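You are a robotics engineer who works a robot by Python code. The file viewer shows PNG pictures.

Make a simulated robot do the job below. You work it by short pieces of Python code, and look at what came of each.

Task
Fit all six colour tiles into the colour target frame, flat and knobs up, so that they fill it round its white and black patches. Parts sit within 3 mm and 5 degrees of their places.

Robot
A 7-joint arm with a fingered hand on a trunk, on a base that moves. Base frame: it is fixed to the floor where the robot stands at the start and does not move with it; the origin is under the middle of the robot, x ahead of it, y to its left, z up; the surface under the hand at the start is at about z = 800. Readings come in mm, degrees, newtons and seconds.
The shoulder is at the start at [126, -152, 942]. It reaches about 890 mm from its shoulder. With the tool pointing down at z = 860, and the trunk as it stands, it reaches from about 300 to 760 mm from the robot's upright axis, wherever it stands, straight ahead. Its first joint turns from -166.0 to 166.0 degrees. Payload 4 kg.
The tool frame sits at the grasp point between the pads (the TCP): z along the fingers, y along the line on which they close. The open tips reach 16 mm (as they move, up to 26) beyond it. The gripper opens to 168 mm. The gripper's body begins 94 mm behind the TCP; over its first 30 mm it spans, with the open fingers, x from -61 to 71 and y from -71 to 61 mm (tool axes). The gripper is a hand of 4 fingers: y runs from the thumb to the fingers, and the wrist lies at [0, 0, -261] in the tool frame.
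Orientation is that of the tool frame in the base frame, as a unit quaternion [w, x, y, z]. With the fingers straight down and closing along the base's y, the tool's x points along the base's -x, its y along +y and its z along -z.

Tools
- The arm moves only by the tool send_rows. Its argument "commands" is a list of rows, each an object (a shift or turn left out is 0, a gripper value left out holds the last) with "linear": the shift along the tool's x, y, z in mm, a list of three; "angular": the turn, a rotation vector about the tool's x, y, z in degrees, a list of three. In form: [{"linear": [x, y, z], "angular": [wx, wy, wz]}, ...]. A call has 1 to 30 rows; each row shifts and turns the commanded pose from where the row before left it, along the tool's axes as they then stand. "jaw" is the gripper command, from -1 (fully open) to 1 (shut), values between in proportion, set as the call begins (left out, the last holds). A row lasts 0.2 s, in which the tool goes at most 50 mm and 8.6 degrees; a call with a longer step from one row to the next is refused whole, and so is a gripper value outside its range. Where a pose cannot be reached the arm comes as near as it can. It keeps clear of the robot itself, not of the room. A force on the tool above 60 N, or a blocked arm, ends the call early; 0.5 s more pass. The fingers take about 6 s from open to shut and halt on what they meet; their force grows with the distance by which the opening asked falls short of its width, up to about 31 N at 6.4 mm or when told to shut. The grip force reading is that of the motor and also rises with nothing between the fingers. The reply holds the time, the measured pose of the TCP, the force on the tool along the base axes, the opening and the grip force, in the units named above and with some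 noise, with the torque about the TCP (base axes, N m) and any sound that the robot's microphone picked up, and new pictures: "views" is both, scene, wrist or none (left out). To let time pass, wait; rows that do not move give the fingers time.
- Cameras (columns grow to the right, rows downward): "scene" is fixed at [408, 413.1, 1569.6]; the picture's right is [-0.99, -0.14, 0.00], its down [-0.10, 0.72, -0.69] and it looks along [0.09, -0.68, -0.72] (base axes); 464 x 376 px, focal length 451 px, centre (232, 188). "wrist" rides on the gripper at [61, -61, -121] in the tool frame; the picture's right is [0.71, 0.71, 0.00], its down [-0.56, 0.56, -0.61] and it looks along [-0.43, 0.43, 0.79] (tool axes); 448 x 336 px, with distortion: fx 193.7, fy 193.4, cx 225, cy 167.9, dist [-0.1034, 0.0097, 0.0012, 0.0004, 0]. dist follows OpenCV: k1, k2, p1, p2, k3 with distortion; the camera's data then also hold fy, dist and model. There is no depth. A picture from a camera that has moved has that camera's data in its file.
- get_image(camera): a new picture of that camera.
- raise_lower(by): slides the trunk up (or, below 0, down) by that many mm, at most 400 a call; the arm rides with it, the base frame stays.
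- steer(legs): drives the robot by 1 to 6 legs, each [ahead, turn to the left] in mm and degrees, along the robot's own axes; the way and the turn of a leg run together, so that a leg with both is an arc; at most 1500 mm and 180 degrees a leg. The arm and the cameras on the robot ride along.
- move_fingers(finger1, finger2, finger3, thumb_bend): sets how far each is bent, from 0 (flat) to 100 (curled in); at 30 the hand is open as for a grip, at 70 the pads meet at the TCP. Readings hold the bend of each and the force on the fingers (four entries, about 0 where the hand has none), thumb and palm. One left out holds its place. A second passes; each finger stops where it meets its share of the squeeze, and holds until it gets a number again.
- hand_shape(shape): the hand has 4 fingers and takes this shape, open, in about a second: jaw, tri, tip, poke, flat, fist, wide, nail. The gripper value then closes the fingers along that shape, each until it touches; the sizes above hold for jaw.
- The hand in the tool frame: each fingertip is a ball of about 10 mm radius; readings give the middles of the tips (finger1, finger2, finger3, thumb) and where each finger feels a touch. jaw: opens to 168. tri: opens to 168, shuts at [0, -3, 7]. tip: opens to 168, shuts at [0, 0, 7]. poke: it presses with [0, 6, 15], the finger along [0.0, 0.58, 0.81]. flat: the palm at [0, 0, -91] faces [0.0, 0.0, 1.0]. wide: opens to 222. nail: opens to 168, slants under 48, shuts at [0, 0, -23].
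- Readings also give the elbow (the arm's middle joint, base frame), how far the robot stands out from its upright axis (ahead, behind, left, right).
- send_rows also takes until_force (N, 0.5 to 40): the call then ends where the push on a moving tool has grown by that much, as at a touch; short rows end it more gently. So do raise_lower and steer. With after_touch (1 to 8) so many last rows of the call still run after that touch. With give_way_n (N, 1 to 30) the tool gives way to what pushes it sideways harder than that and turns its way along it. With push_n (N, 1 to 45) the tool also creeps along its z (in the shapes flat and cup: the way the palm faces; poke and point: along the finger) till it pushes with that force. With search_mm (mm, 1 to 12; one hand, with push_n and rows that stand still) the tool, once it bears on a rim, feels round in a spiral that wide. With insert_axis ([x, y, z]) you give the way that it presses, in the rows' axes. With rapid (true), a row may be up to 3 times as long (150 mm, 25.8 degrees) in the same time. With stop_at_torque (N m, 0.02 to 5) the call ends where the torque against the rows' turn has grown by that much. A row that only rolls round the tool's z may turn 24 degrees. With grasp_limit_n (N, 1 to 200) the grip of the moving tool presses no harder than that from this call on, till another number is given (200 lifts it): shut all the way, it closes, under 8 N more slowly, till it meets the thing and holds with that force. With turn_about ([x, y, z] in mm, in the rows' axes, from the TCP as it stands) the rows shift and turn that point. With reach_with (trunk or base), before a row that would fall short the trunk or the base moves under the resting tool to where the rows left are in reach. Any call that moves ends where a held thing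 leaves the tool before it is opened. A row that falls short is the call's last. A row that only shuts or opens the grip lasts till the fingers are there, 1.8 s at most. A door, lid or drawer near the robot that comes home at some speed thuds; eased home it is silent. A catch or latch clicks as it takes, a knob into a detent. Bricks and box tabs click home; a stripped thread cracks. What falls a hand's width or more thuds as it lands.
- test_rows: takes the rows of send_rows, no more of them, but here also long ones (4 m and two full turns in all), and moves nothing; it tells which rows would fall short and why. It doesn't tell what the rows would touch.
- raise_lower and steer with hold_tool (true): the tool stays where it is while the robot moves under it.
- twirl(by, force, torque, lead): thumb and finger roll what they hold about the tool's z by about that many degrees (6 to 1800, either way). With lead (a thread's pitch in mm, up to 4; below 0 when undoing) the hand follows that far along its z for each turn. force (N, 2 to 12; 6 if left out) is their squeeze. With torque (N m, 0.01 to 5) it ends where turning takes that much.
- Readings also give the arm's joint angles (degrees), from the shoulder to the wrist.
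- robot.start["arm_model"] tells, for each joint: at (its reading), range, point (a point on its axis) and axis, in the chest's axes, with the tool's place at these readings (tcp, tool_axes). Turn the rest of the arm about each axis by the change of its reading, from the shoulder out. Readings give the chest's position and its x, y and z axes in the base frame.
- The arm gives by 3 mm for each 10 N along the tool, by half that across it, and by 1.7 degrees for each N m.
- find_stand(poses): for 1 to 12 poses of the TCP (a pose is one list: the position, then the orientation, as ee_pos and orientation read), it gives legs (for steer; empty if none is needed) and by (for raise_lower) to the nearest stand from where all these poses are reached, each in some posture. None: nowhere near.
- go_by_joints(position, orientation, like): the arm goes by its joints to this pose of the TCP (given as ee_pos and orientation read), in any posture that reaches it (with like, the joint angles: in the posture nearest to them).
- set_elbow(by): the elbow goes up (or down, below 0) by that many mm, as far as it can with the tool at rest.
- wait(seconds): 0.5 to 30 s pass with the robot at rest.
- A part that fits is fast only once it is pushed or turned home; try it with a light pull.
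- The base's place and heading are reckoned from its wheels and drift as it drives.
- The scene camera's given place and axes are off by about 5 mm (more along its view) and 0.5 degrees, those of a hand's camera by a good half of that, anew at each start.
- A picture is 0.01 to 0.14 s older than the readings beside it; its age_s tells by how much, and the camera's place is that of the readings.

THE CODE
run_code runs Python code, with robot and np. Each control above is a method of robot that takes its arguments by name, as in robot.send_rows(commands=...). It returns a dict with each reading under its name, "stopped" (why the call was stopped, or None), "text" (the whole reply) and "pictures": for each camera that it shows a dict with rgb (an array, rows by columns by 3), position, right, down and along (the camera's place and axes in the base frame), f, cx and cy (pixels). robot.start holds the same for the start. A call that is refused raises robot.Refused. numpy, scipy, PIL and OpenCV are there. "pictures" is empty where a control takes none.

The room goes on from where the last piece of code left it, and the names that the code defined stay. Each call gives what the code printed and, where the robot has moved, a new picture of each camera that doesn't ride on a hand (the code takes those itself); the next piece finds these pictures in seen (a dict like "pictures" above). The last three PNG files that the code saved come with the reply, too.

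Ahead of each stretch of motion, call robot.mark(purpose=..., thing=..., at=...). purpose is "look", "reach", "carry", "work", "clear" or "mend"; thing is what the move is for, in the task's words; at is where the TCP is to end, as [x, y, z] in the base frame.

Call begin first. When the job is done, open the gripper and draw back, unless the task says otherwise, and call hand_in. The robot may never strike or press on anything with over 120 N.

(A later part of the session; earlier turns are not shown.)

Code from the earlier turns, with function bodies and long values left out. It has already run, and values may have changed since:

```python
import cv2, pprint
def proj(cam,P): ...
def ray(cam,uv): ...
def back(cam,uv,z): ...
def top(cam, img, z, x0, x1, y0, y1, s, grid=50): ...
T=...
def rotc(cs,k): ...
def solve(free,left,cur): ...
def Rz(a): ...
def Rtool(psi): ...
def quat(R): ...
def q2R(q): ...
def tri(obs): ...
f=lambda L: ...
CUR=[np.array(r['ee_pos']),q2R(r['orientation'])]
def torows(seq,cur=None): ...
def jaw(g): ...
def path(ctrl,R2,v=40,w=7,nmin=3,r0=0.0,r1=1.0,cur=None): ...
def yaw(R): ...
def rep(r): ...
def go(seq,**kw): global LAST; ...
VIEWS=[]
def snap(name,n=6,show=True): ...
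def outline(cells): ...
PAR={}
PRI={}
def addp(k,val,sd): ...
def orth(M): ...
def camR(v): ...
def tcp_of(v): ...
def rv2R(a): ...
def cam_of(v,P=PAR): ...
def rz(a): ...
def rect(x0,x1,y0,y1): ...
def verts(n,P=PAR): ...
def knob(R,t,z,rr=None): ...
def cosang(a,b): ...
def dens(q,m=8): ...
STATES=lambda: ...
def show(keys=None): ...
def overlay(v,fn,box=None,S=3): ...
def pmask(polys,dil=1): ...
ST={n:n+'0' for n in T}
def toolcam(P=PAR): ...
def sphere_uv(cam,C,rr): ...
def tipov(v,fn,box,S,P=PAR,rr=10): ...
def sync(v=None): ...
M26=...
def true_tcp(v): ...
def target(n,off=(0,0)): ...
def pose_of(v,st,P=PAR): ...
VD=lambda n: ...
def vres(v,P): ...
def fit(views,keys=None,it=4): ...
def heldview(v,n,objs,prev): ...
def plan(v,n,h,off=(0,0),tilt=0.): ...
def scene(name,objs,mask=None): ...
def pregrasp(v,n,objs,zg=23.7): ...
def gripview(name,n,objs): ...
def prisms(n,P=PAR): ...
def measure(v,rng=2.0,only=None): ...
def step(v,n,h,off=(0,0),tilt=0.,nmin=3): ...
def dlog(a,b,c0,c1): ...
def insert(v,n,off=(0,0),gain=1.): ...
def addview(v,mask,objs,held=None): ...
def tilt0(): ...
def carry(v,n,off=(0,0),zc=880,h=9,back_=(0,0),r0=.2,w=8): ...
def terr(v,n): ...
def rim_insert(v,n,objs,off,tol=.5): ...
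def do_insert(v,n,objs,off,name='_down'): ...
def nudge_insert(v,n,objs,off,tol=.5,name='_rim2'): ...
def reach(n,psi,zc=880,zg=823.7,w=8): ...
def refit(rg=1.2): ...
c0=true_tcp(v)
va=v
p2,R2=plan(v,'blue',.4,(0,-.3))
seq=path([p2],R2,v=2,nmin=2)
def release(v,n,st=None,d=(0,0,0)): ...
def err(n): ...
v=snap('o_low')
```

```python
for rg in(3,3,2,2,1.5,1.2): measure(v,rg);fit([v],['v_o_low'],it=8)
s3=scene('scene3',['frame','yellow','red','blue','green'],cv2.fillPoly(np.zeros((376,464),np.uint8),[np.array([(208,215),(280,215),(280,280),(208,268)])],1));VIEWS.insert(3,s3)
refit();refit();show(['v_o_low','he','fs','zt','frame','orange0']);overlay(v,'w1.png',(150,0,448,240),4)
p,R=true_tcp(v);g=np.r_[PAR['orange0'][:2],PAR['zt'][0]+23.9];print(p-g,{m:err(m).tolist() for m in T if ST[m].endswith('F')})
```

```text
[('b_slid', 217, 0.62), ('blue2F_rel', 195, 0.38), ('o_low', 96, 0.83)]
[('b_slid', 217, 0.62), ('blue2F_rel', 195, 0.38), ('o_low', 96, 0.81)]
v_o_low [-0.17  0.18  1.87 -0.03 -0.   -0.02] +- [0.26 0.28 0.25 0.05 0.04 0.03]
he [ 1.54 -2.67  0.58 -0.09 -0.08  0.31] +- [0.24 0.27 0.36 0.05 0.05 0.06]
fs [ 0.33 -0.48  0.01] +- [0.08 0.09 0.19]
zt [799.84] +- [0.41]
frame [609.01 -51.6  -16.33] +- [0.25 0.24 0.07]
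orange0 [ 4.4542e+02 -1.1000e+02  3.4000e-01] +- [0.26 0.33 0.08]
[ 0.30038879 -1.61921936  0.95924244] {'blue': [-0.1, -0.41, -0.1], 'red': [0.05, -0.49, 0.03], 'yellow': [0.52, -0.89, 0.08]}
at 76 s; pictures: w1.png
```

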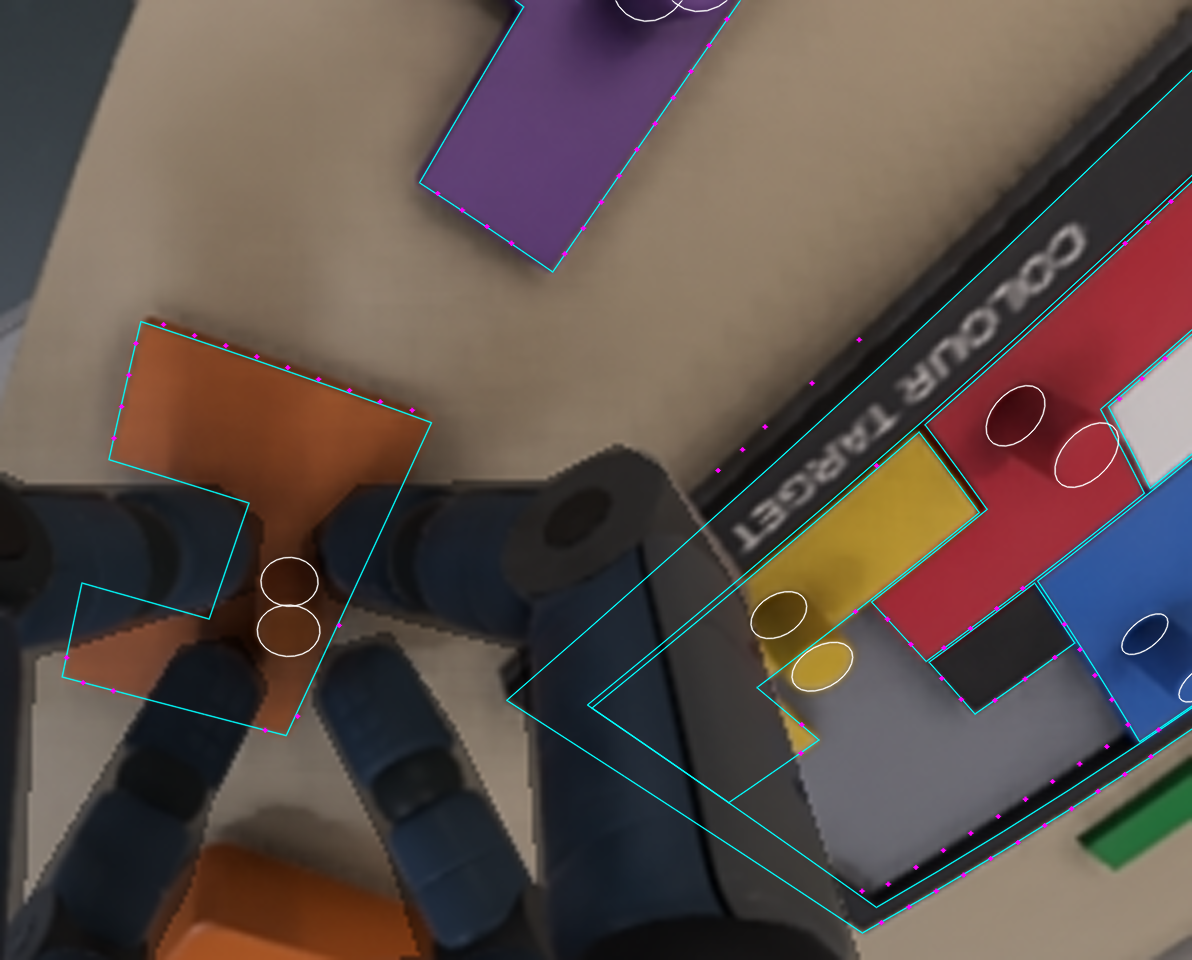

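```python
CUR[:]=[p,R]
r=go([(g,R)]*7,jaw=1,grasp_limit_n=8)
TILT0=tilt0()
v=gripview('o_grip','orange',['purple','frame','red','blue','yellow']);overlay(v,'w1.png',(150,60,300,200),7)
```

```text
{'stopped': None, 't': 78.0, 'ee_pos': [444.7, -109.8, 823.5], 'ft_force': [-0.3, 0.9, -0.2], 'torque': [0.04, 0.02, 0.01], 'finger_gap': 9.4, 'grip_force': 8.3, 'finger forces': [8.3, 6.8, 8.3, 0.0, 5.5, 0.0], 'fingertips': [[13.2, -0.3, 6.9], [-0.1, 13.8, 6.5], [-12.9, -0.4, 6.5], [-0.2, -13.8, 6.4]], 'joint angles': [-14.1, -57.1, -4.9, 146.1, -0.2, 38.9, 52.2], 'chest position': [63.8, -84.7, 1022.2]} {'mean force': [0.06, 0.16, 0.31], 'touch': [[7.3, 0.9, 7.2], [0.4, 6.5, 5.8], [-6.0, -0.4, 7.7], [-0.2, -5.9, 5.9]], "joints allow a turn about the tool's z of": [120.0, -220.0]}
 yaw -115.07 cmd [ 445.42 -110.    823.74] -114.96
[('blue2F_rel', 194, 0.38), ('o_low', 96, 0.81), ('o_grip', 122, 0.76)]
before 115.27
orangeHo_grip [ 1.000e-02  9.900e-01  1.159e+02 -2.346e+01  1.000e-01 -1.700e-01] +- [0.19 0.19 0.15 0.38 0.23 0.17]
he [ 1.53 -2.73  0.49 -0.1  -0.09  0.33] +- [0.23 0.26 0.35 0.05 0.05 0.06]
at 78 s; pictures: scene, w0.png, w1.png
```

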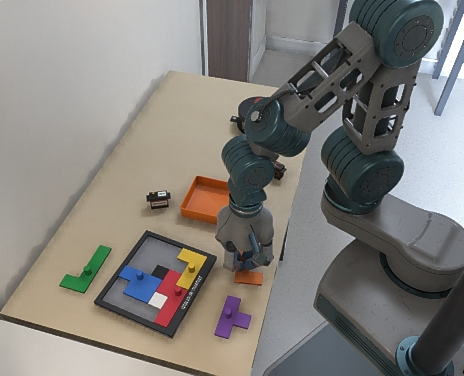

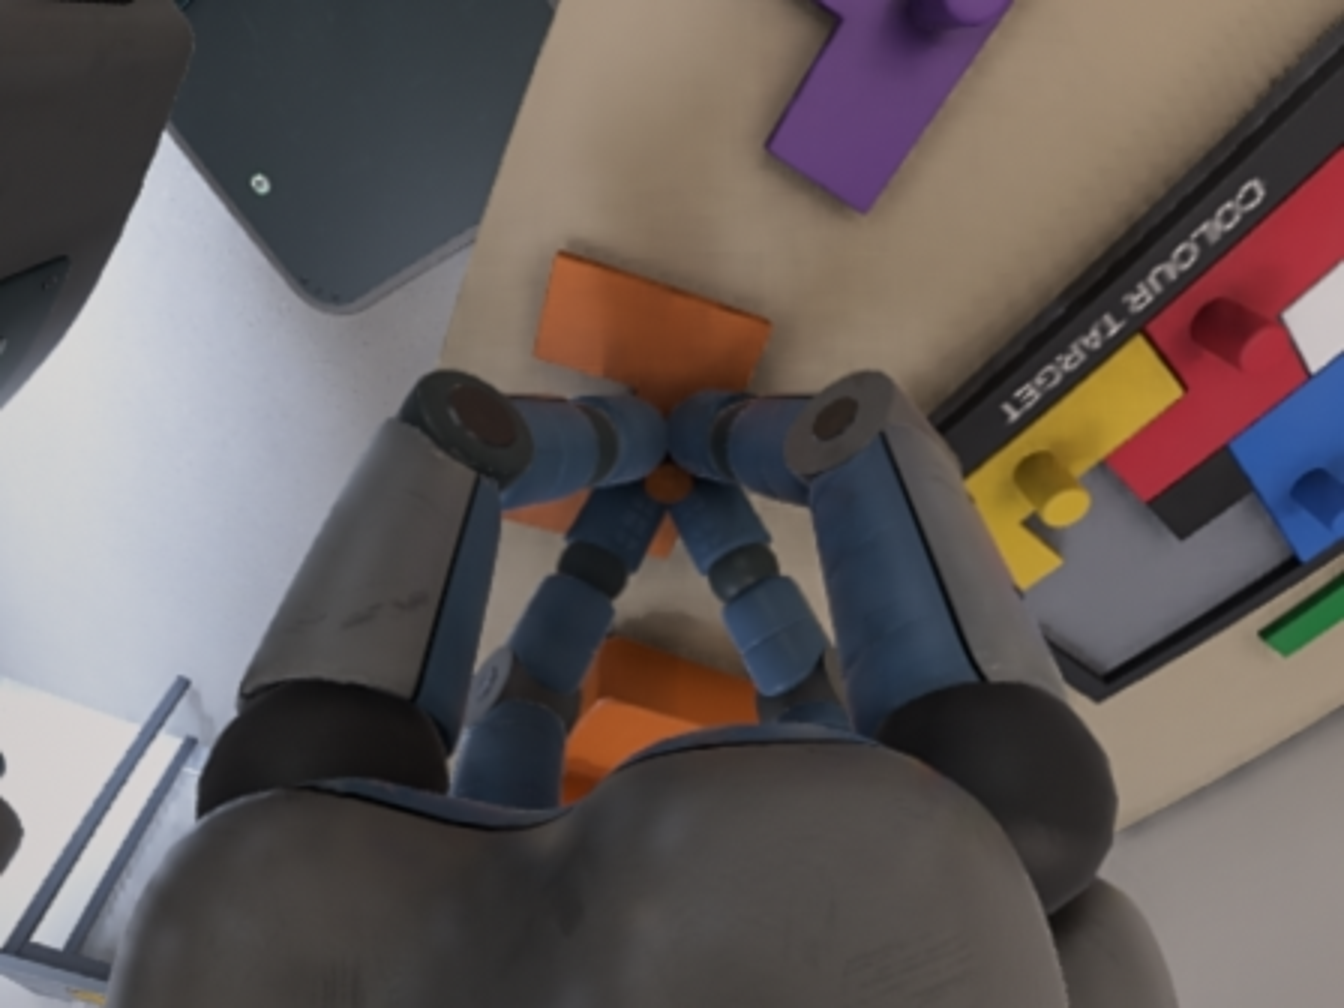

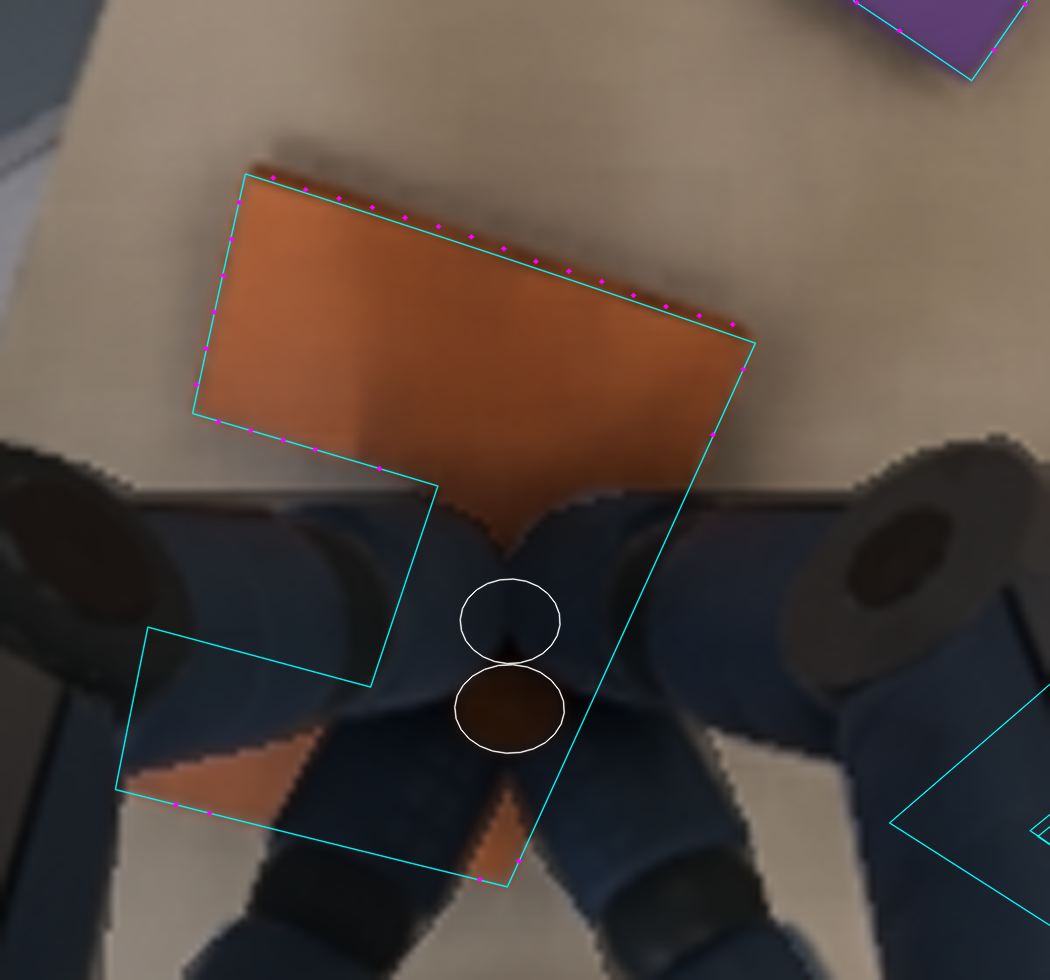

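```python
OFF=(.15,-.2)
carry(v,'orange',OFF,zc=888,h=8.5)
v=snap('o_hover',show=False);OB=['frame','green','red','yellow','blue','purple']
heldview(v,'orange',OB,'orangeHo_grip')
plan(v,'orange',0);show(['orangeHo_grip','orangeHo_hover']);print({m:err(m).tolist() for m in T if ST[m].endswith('F')})
overlay(v,'w1.png',None,3)
```

```text
tile error (frame axes) [-196.64  -60.14   -7.6 ] rot [-0.06  0.18 17.28] tcp [ 444.51 -109.7   823.7 ]
18 every row is in reach
{'stopped': None, 't': 81.7, 'ee_pos': [651.8, -108.4, 840.4], 'ft_force': [-0.5, -0.6, -0.9], 'torque': [0.0, -0.01, 0.05], 'finger_gap': 9.5, 'grip_force': 7.7, 'finger forces': [8.1, 7.2, 8.1, 0.0, 5.5, 0.1], 'fingertips': [[13.2, -0.3, 6.9], [-0.1, 13.8, 6.5], [-12.9, -0.4, 6.5], [-0.2, -13.8, 6.4]], 'joint angles': [-15.2, -43.0, 29.0, 95.5, -0.2, 55.7, 56.3], 'chest position': [63.9, -84.7, 1022.2]} {'mean force': [-0.39, -0.12, -0.11], 'touch': [[6.6, 0.2, 6.1], [-0.7, 6.8, 5.0], [-6.6, -0.6, 6.9], [-0.4, -5.8, 6.4]], "joints allow a turn about the tool's z of": [120.0, -230.0]}
 yaw -132.2 cmd [ 650.29 -107.13  839.8 ] -132.26
[('o_low', 96, 0.81), ('o_grip', 124, 0.78), ('o_hover', 177, 0.61)]
tile error (frame axes) [1.5  1.11 8.6 ] rot [0.2  0.29 0.42] tcp [ 651.99 -106.5   839.73]
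orangeHo_grip [-2.0000e-02  9.6000e-01  1.1595e+02 -2.3370e+01  1.1000e-01 -1.0000e-01] +- [0.19 0.18 0.14 0.37 0.2  0.16]
orangeHo_hover [-1.5000e-01  8.9000e-01  1.1624e+02 -2.3360e+01 -3.0000e-02  1.0000e-01] +- [0.19 0.18 0.16 0.37 0.24 0.23]
{'blue': [-0.12, -0.44, -0.18], 'red': [-0.01, -0.43, -0.02], 'yellow': [0.42, -0.93, 0.18]}
at 82 s; pictures: scene, w1.png
```

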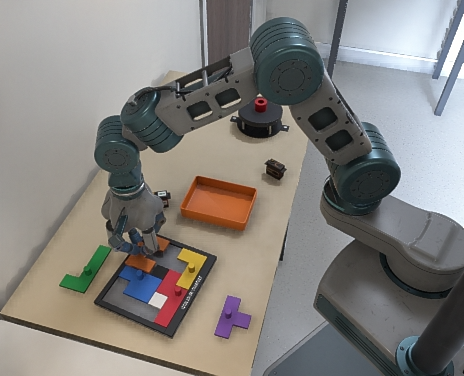

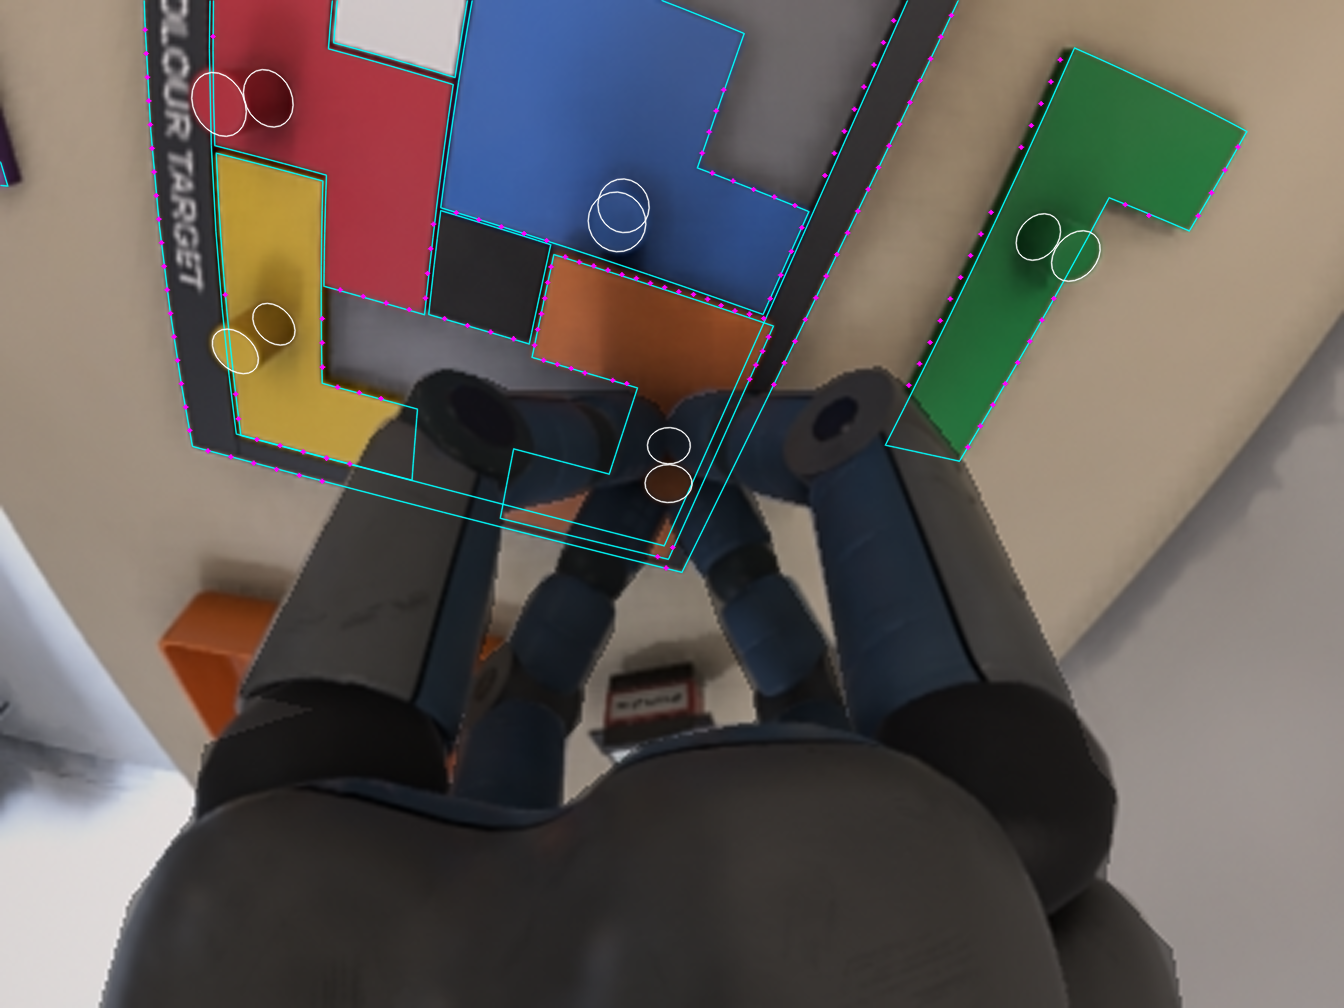

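```python
v=rim_insert(v,'orange',OB,OFF,tol=.55)
```

```text
tile error (frame axes) [1.35 1.31 8.6 ] rot [0.2  0.29 0.42] tcp [ 651.99 -106.5   839.73]
{'stopped': None, 't': 82.5, 'ee_pos': [650.8, -108.2, 839.0], 'ft_force': [1.1, -0.2, -0.2], 'torque': [-0.01, 0.02, 0.02], 'finger_gap': 9.5, 'grip_force': 7.6, 'finger forces': [8.2, 7.2, 8.1, 0.0, 5.5, 0.1], 'fingertips': [[13.2, -0.3, 6.9], [-0.1, 13.8, 6.5], [-12.9, -0.4, 6.5], [-0.2, -13.8, 6.4]], 'joint angles': [-15.1, -43.2, 28.8, 96.1, -0.2, 55.3, 56.9], 'chest position': [63.8, -84.7, 1022.2]} {'touch': [[7.6, -0.3, 6.9], [0.4, 6.6, 5.8], [-5.4, -0.2, 7.1], [0.3, -6.0, 5.7]], "joints allow a turn about the tool's z of": [120.0, -230.0]}
 yaw -132.71 cmd [ 650.33 -107.38  837.33] -132.59
[('o_grip', 123, 0.77), ('o_hover', 177, 0.57), ('orange_rim', 176, 0.43)]
cmd [-1.66 -0.87 -2.4 ] [ 0.    0.   -0.42] true [-1.91 -0.34 -1.22] [-0.01 -0.01 -0.51] cam [-2.61 -0.96 -0.24] [ 0.03  0.02 -0.52] ee [-1.   0.2 -1.4] dq [ 0.1 -0.2 -0.2  0.6  0.  -0.4  0.6]
at rim [-0.21  0.12  7.28 -0.2 ]
tile error (frame axes) [-0.36  0.32  7.28] rot [ 0.23  0.29 -0.2 ] tcp [ 650.08 -106.89  838.51]
{'stopped': "stopped in row 7: the force on the tool changed by as much as was asked; the commanded pose now lies on the row's line, as far along as the tool got", 't': 84.6, 'ee_pos': [649.5, -108.0, 832.2], 'ft_force': [-0.1, 0.1, 1.0], 'torque': [0.01, -0.01, 0.0], 'finger_gap': 9.5, 'grip_force': 8.3, 'finger forces': [8.7, 7.6, 8.3, 0.1, 5.8, 0.1], 'fingertips': [[13.2, -0.3, 6.9], [-0.1, 13.8, 6.5], [-12.9, -0.4, 6.5], [-0.2, -13.8, 6.4]], 'joint angles': [-15.0, -43.2, 29.4, 96.6, -0.2, 54.2, 56.9], 'chest position': [63.8, -84.7, 1022.2]} {'touch': [[5.9, 0.0, 7.1], [-0.1, 6.9, 5.9], [-5.8, 0.1, 6.7], [0.2, -5.8, 6.3]], "joints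 allow a turn about the tool's z of": [120.0, -230.0], 'stopped in row 7': "the force on the tool changed by as much as was asked; the commanded pose now lies on the row's line, as far along as the tool got"}
 yaw -132.82 cmd [ 650.28 -107.22  830.03] -132.48
[('o_hover', 177, 0.54), ('orange_rim', 176, 0.41), ('orange_down', 177, 0.38)]
cmd [ 0.2  -0.33 -8.48] [ 0.  -0.   0.2] true [-0.37 -0.26 -6.96] [-0.01 -0.04 -0.02] cam [-0.22  0.13 -6.18] [ 0.06 -0.13 -0.  ] ee [-1.3  0.2 -6.8] dq [ 0.1  0.   0.6  0.5  0.  -1.1  0. ]
tile error (frame axes) [-0.49 -0.32  0.34] rot [ 0.22  0.15 -0.38] tcp [ 649.71 -107.18  831.57]
at 85 s; pictures: scene, w0.png
```

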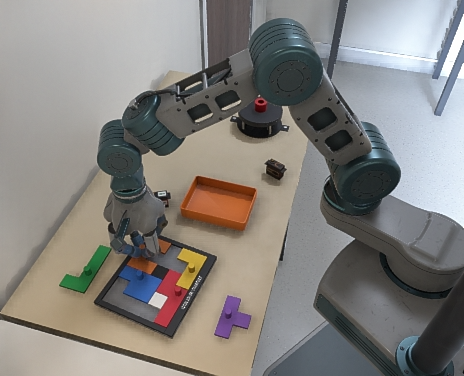

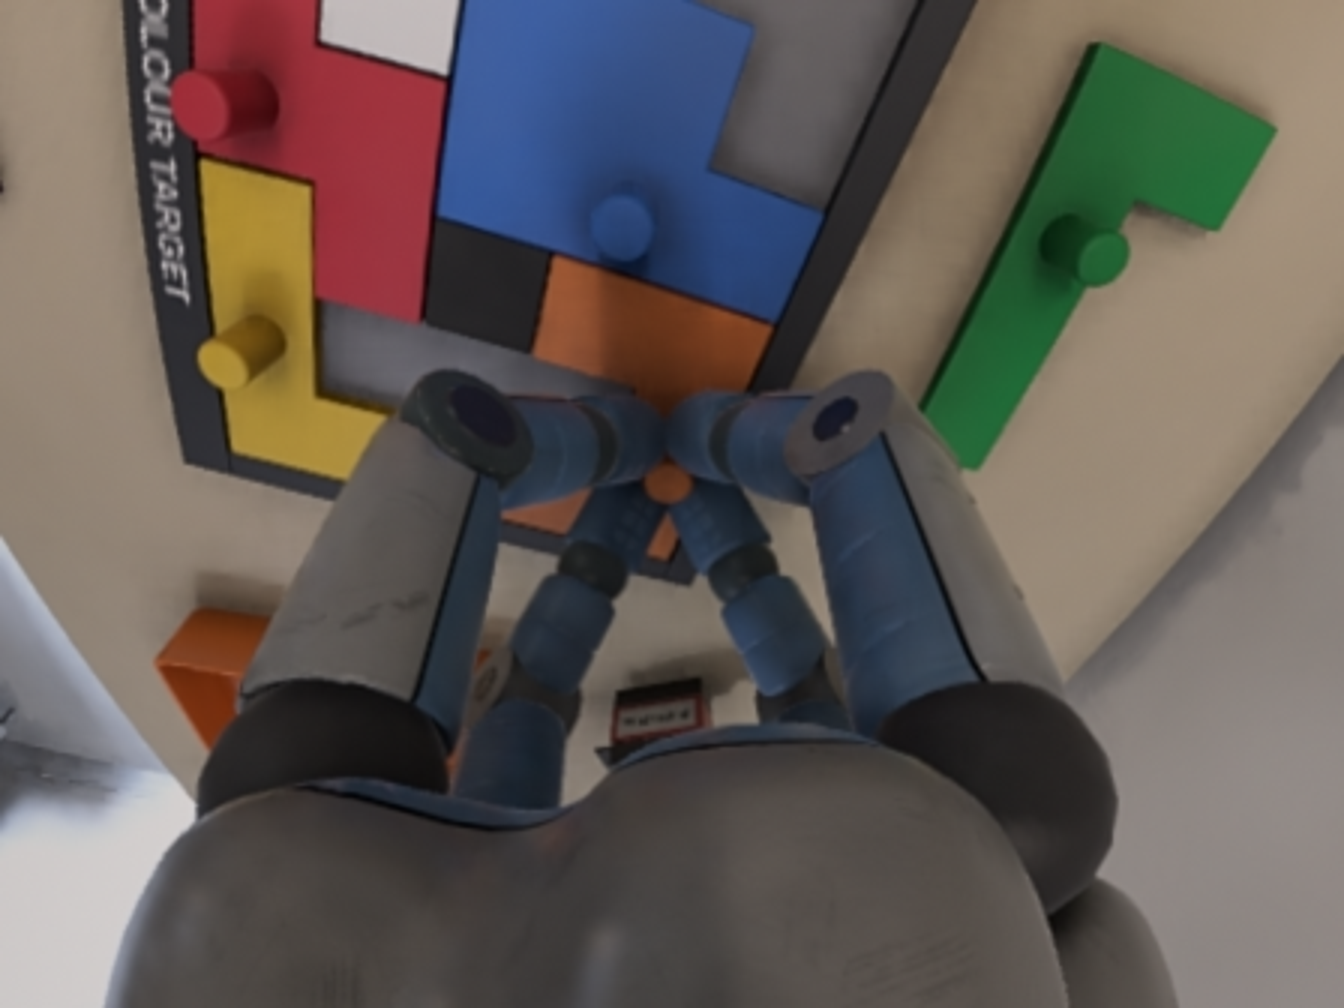

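```python
CUR[:]=list(true_tcp(v));c0=true_tcp(v);va=v
p2,R2=plan(v,'orange',.3,(.7,-.3))
r=go([(p2,R2)]*2,grasp_limit_n=5)
v=snap('o_snug',show=False);heldview(v,'orange',OB,va['obj']['orange']);dlog(va,v,c0,CUR);e=terr(v,'orange');print(e)
if e[0]>.1: v=release(v,'orange')
```

```text
tile error (frame axes) [-1.19 -0.02  0.34] rot [ 0.22  0.15 -0.38] tcp [ 649.71 -107.18  831.57]
{'stopped': None, 't': 85.5, 'ee_pos': [649.5, -108.0, 832.4], 'ft_force': [-0.2, -0.2, 0.8], 'torque': [0.01, -0.01, 0.0], 'finger_gap': 9.5, 'grip_force': 4.9, 'finger forces': [6.0, 5.4, 6.3, 0.0, 3.5, 0.0], 'fingertips': [[13.8, 0.1, 7.0], [-0.1, 13.8, 6.5], [-12.9, -0.4, 6.5], [-0.2, -13.8, 6.4]], 'joint angles': [-15.0, -43.3, 29.5, 96.6, -0.2, 54.2, 56.4], 'chest position': [63.7, -84.7, 1022.2]} {'touch': [[7.5, -0.2, 7.1], [-0.1, 6.8, 6.1], [-5.6, 0.3, 7.1], [-0.1, -5.9, 6.4]], "joints allow a turn about the tool's z of": [120.0, -230.0]}
 yaw -132.35 cmd [ 650.85 -107.5   831.53] -132.33
[('orange_rim', 176, 0.38), ('orange_down', 176, 0.35), ('o_snug', 179, 0.36)]
cmd [ 1.14 -0.32 -0.04] [-0.   -0.    0.38] true [ 0.01 -0.02  0.17] [-0.03  0.02  0.47] cam [ 0.19  0.62 -0.56] [-0.09  0.05  0.47] ee [0.  0.  0.2] dq [ 0.  -0.1  0.1  0.   0.   0.  -0.5]
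[-0.46854802 -0.34325732  0.31198037 -0.31391244]
at 86 s; pictures: scene
```

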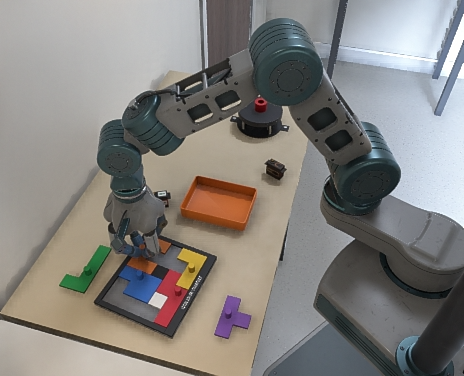

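```python
CUR[:]=list(true_tcp(v));c0=true_tcp(v);va=v
p2,R2=plan(v,'orange',.3,(.6,-.3))
r=go([(p2,R2)]*2,until_force=3)
v=snap('o_snug2',show=False);heldview(v,'orange',OB,va['obj']['orange']);dlog(va,v,c0,CUR);e=terr(v,'orange');print(e)
if e[0]>0: v=release(v,'orange')
```

```text
tile error (frame axes) [-1.07 -0.04  0.31] rot [ 0.05  0.05 -0.31] tcp [ 649.75 -107.17  831.74]
{'stopped': None, 't': 86.1, 'ee_pos': [651.1, -108.7, 832.7], 'ft_force': [-0.4, -0.5, 0.4], 'torque': [-0.03, 0.05, -0.01], 'finger_gap': 8.9, 'grip_force': 4.4, 'finger forces': [5.6, 4.9, 6.0, 0.1, 3.0, 0.0], 'fingertips': [[13.8, 0.1, 7.0], [-0.1, 13.8, 6.5], [-13.8, -0.1, 7.0], [0.1, -13.6, 6.1]], 'joint angles': [-15.1, -43.1, 29.7, 96.1, -0.2, 54.5, 55.8], 'chest position': [63.7, -84.7, 1022.2]} {'touch': [[6.5, 0.1, 6.3], [0.0, 6.5, 6.3], [-6.5, -0.1, 6.9], [-0.4, -5.9, 6.1]], "joints allow a turn about the tool's z of": [120.0, -230.0]}
 yaw -131.74 cmd [ 650.78 -107.43  831.72] -131.91
[('orange_down', 176, 0.33), ('o_snug', 177, 0.36), ('o_snug2', 181, 0.33)]
cmd [ 1.03 -0.26 -0.01] [-0.    0.    0.31] true [ 1.22 -0.36  0.16] [0.01 0.05 0.39] cam [ 0.67 -0.9   0.98] [-0.06  0.18  0.5 ] ee [ 1.6 -0.7  0.3] dq [-0.1  0.2  0.2 -0.5  0.   0.3 -0.6]
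[ 0.63075042 -0.29001021  0.37334014  0.02181698]
{'stopped': None, 't': 88.3, 'ee_pos': [651.4, -108.4, 832.5], 'ft_force': [-0.1, 0.4, 0.0], 'torque': [0.0, 0.01, 0.06], 'finger_gap': 27.7, 'grip_force': 0.1, 'finger forces': [0.1, 0.1, 0.0, 0.0, 0.0, 0.0], 'fingertips': [[22.8, -0.1, 7.3], [0.2, 23.1, 6.9], [-22.9, 0.0, 6.6], [-0.2, -23.3, 6.7]], 'joint angles': [-15.1, -43.1, 29.7, 96.1, -0.2, 54.4, 55.8], 'chest position': [63.8, -84.7, 1022.2]} {'mean force': [-0.08, -0.12, 0.27], "joints allow a turn about the tool's z of": [120.0, -230.0]}
 yaw -131.74 cmd [ 650.94 -107.53  831.91] -131.84
[('o_snug', 177, 0.35), ('o_snug2', 181, 0.32), ('orangeF_rel', 155, 0.37)]
{'blue': [-0.1, -0.53, -0.16], 'red': [-0.22, -0.3, -0.2], 'orange': [0.64, -0.57, 0.15], 'yellow': [0.28, -0.99, 0.22]}
at 88 s; pictures: scene, w0.png
```

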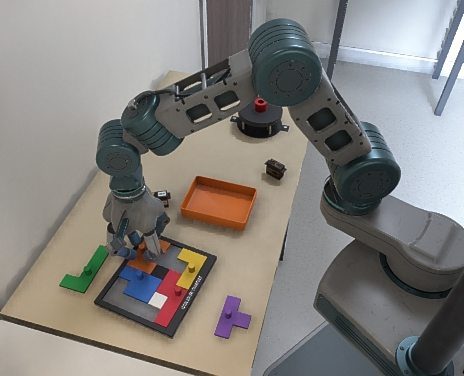

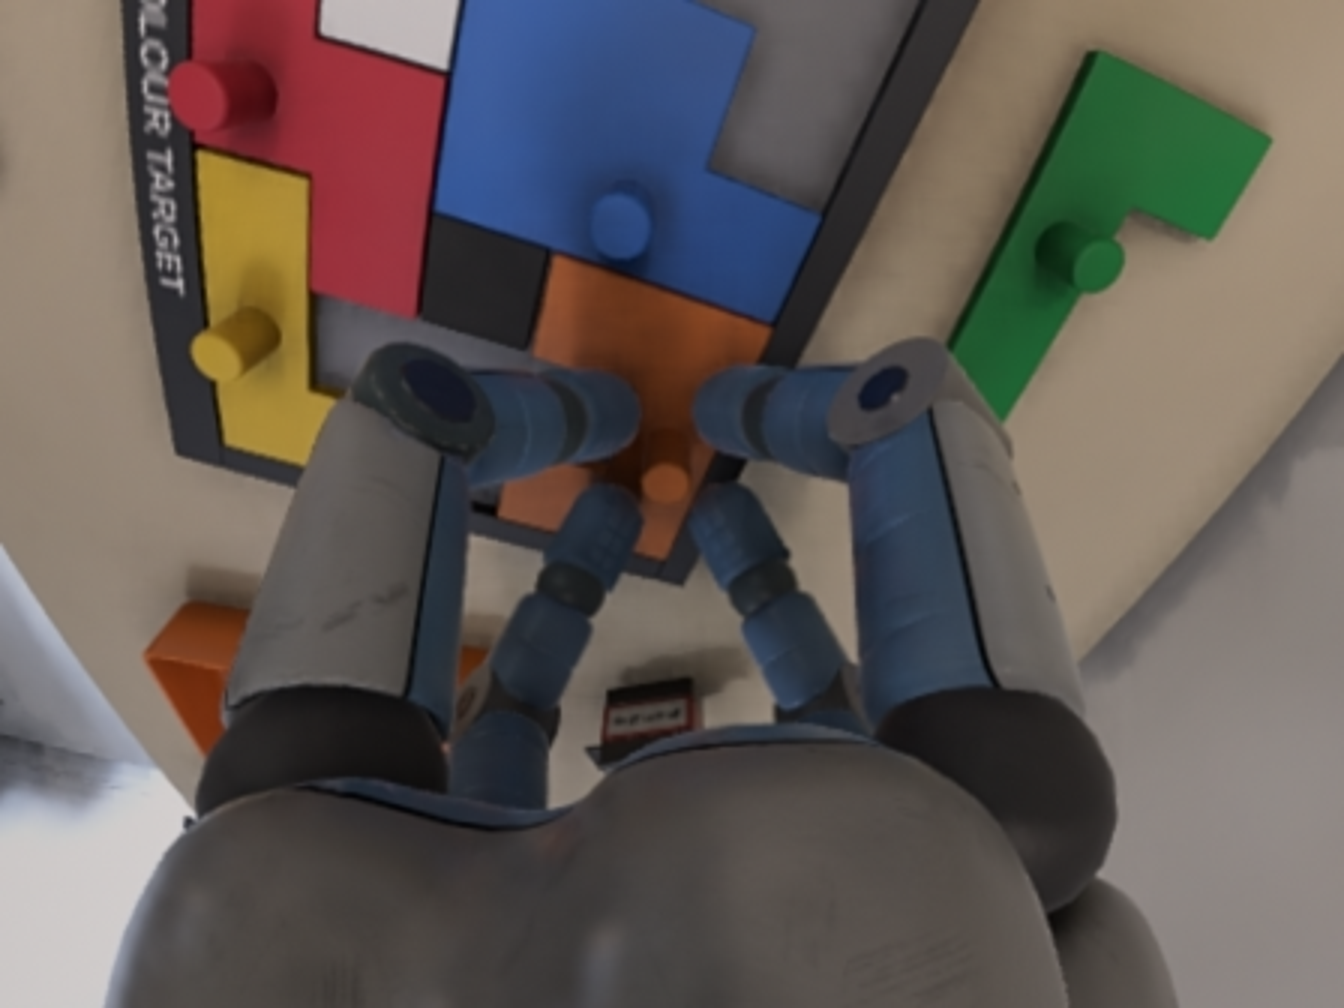

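```python
r=reach('purple',-130)
v=snap('pu_low')
g,R=pregrasp(v,'purple',['purple','orange','frame','red','blue','yellow'],23.9)
```

```text
17 every row is in reach
{'stopped': None, 't': 91.8, 'ee_pos': [460.8, 3.7, 823.2], 'ft_force': [0.1, 0.4, -1.0], 'torque': [0.03, 0.03, -0.03], 'finger_gap': 27.7, 'grip_force': 0.1, 'finger forces': [0.1, 0.0, 0.0, 0.0, 0.0, 0.0], 'fingertips': [[22.8, -0.1, 7.3], [0.2, 23.1, 6.9], [-22.9, 0.0, 6.6], [-0.2, -23.3, 6.7]], 'joint angles': [-22.7, -65.4, 6.4, 132.9, 0.1, 40.8, 84.2], 'chest position': [63.8, -84.6, 1022.2]} {"joints allow a turn about the tool's z of": [90.0, -250.0]}
 yaw -130.35 cmd [459.75   6.12 824.2 ] -130.0
[('o_snug2', 180, 0.32), ('orangeF_rel', 155, 0.37), ('pu_low', 95, 0.96)]
tcp [461.21   4.72 823.86] offset [ 1.42 -1.45  0.19] tool z [ 9.0e-04 -1.7e-03 -1.0e+00]
at 92 s; pictures: scene, w0.png
```

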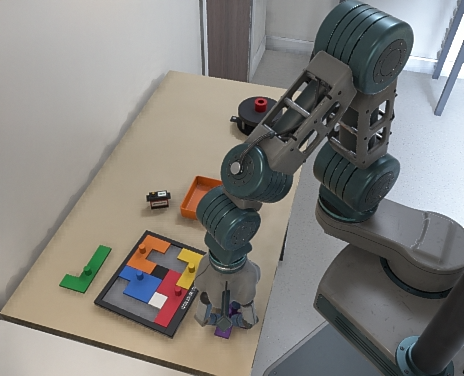

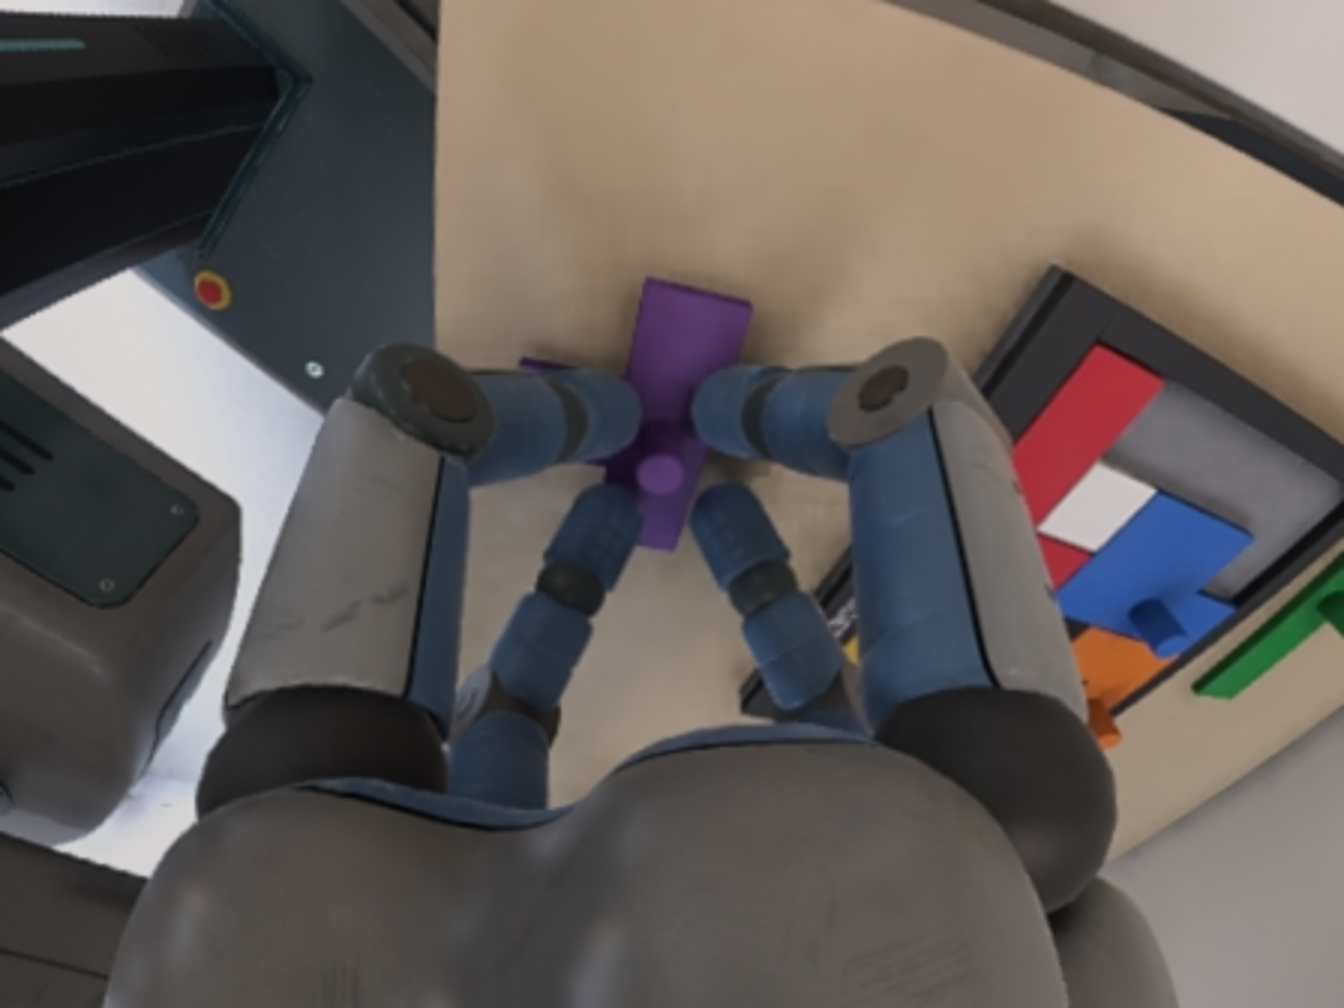

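```python
r=go([(g,R)]*7,jaw=1,grasp_limit_n=7)
TILT0=tilt0()
v=gripview('pu_grip','purple',['orange','frame','red','blue','yellow']);overlay(v,'w2.png',(150,60,300,200),7)
assert min(np.array(r['finger forces'])[[0,1,2,4]])>2
OFF=(.45,-.3)
carry(v,'purple',OFF,zc=888,h=8.5)
v=snap('pu_hover',show=False);OB=['frame','green','red','yellow','blue','orange']
heldview(v,'purple',OB,'purpleHpu_grip')
plan(v,'purple',0);show(['purpleHpu_grip','purpleHpu_hover']);print({m:err(m).tolist() for m in T if ST[m].endswith('F')})
overlay(v,'w1.png',None,3)
```

```text
{'stopped': None, 't': 93.4, 'ee_pos': [459.9, 5.9, 823.9], 'ft_force': [-0.2, -0.5, 1.3], 'torque': [-0.01, -0.02, 0.04], 'finger_gap': 11.2, 'grip_force': 6.8, 'finger forces': [5.8, 7.2, 5.0, 0.1, 5.3, 0.1], 'fingertips': [[14.4, 0.3, 5.8], [0.6, 13.2, 6.7], [-13.5, 0.4, 5.5], [0.5, -13.9, 5.9]], 'joint angles': [-23.0, -65.7, 6.3, 133.1, 0.2, 40.6, 84.5], 'chest position': [63.8, -84.7, 1022.2]} {'mean force': [0.39, -0.75, 2.59], 'touch': [[7.5, 0.3, 6.1], [0.0, 7.0, 8.2], [-5.6, -0.7, 5.8], [1.2, -6.8, 6.2]], "joints allow a turn about the tool's z of": [90.0, -250.0]}
 yaw -130.35 cmd [459.79   6.17 823.67] -130.3
[('orangeF_rel', 155, 0.36), ('pu_low', 96, 0.96), ('pu_grip', 118, 0.87)]
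before 121.12
purpleHpu_grip [-2.7000e-01  1.3000e-01  1.2086e+02 -2.2760e+01 -3.5000e-01 -1.0000e-02] +- [0.18 0.18 0.22 0.36 0.23 0.22]
he [ 1.55 -2.68  0.52 -0.1  -0.06  0.32] +- [0.21 0.23 0.3  0.05 0.05 0.06]
tile error (frame axes) [-159.62   56.02   -8.59] rot [-1.000e-02  9.000e-02 -8.312e+01] tcp [459.8    6.37 821.91]
22 every row is in reach
{'stopped': None, 't': 97.9, 'ee_pos': [598.1, -93.2, 840.5], 'ft_force': [-0.3, 0.0, 0.0], 'torque': [-0.02, 0.02, 0.01], 'finger_gap': 11.2, 'grip_force': 6.7, 'finger forces': [5.8, 6.2, 5.2, 0.0, 5.4, 0.0], 'fingertips': [[14.4, 0.3, 5.8], [0.6, 13.2, 6.7], [-13.5, 0.4, 5.5], [0.5, -13.9, 5.9]], 'joint angles': [-9.4, -54.5, 22.0, 106.5, -0.5, 51.3, -22.8], 'chest position': [63.8, -84.7, 1022.2]} {'mean force': [0.29, -0.41, 0.13], 'touch': [[6.8, -0.4, 6.8], [-0.7, 5.6, 7.0], [-5.9, -0.2, 6.3], [0.4, -7.1, 5.3]], "joints allow a turn about the tool's z of": [200.0, -150.0]}
 yaw -47.18 cmd [597.56 -92.49 839.  ] -47.21
[('pu_low', 96, 0.95), ('pu_grip', 117, 0.87), ('pu_hover', 171, 0.53)]
tile error (frame axes) [-0.13 -0.26  8.83] rot [ 0.33  0.23 -0.1 ] tcp [597.21 -92.37 839.42]
purpleHpu_grip [-2.8000e-01  9.0000e-02  1.2084e+02 -2.2720e+01 -3.8000e-01  6.0000e-02] +- [0.18 0.18 0.2  0.34 0.22 0.2 ]
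purpleHpu_hover [-3.2000e-01 -3.0000e-02  1.2068e+02 -2.2860e+01 -4.2000e-01  1.4000e-01] +- [0.19 0.18 0.21 0.35 0.27 0.25]
{'blue': [-0.09, -0.51, -0.16], 'red': [-0.15, -0.29, -0.19], 'orange': [0.68, -0.56, 0.13], 'yellow': [0.4, -0.91, 0.17]}
at 98 s; pictures: scene, w0.png, w2.png, w1.png
```

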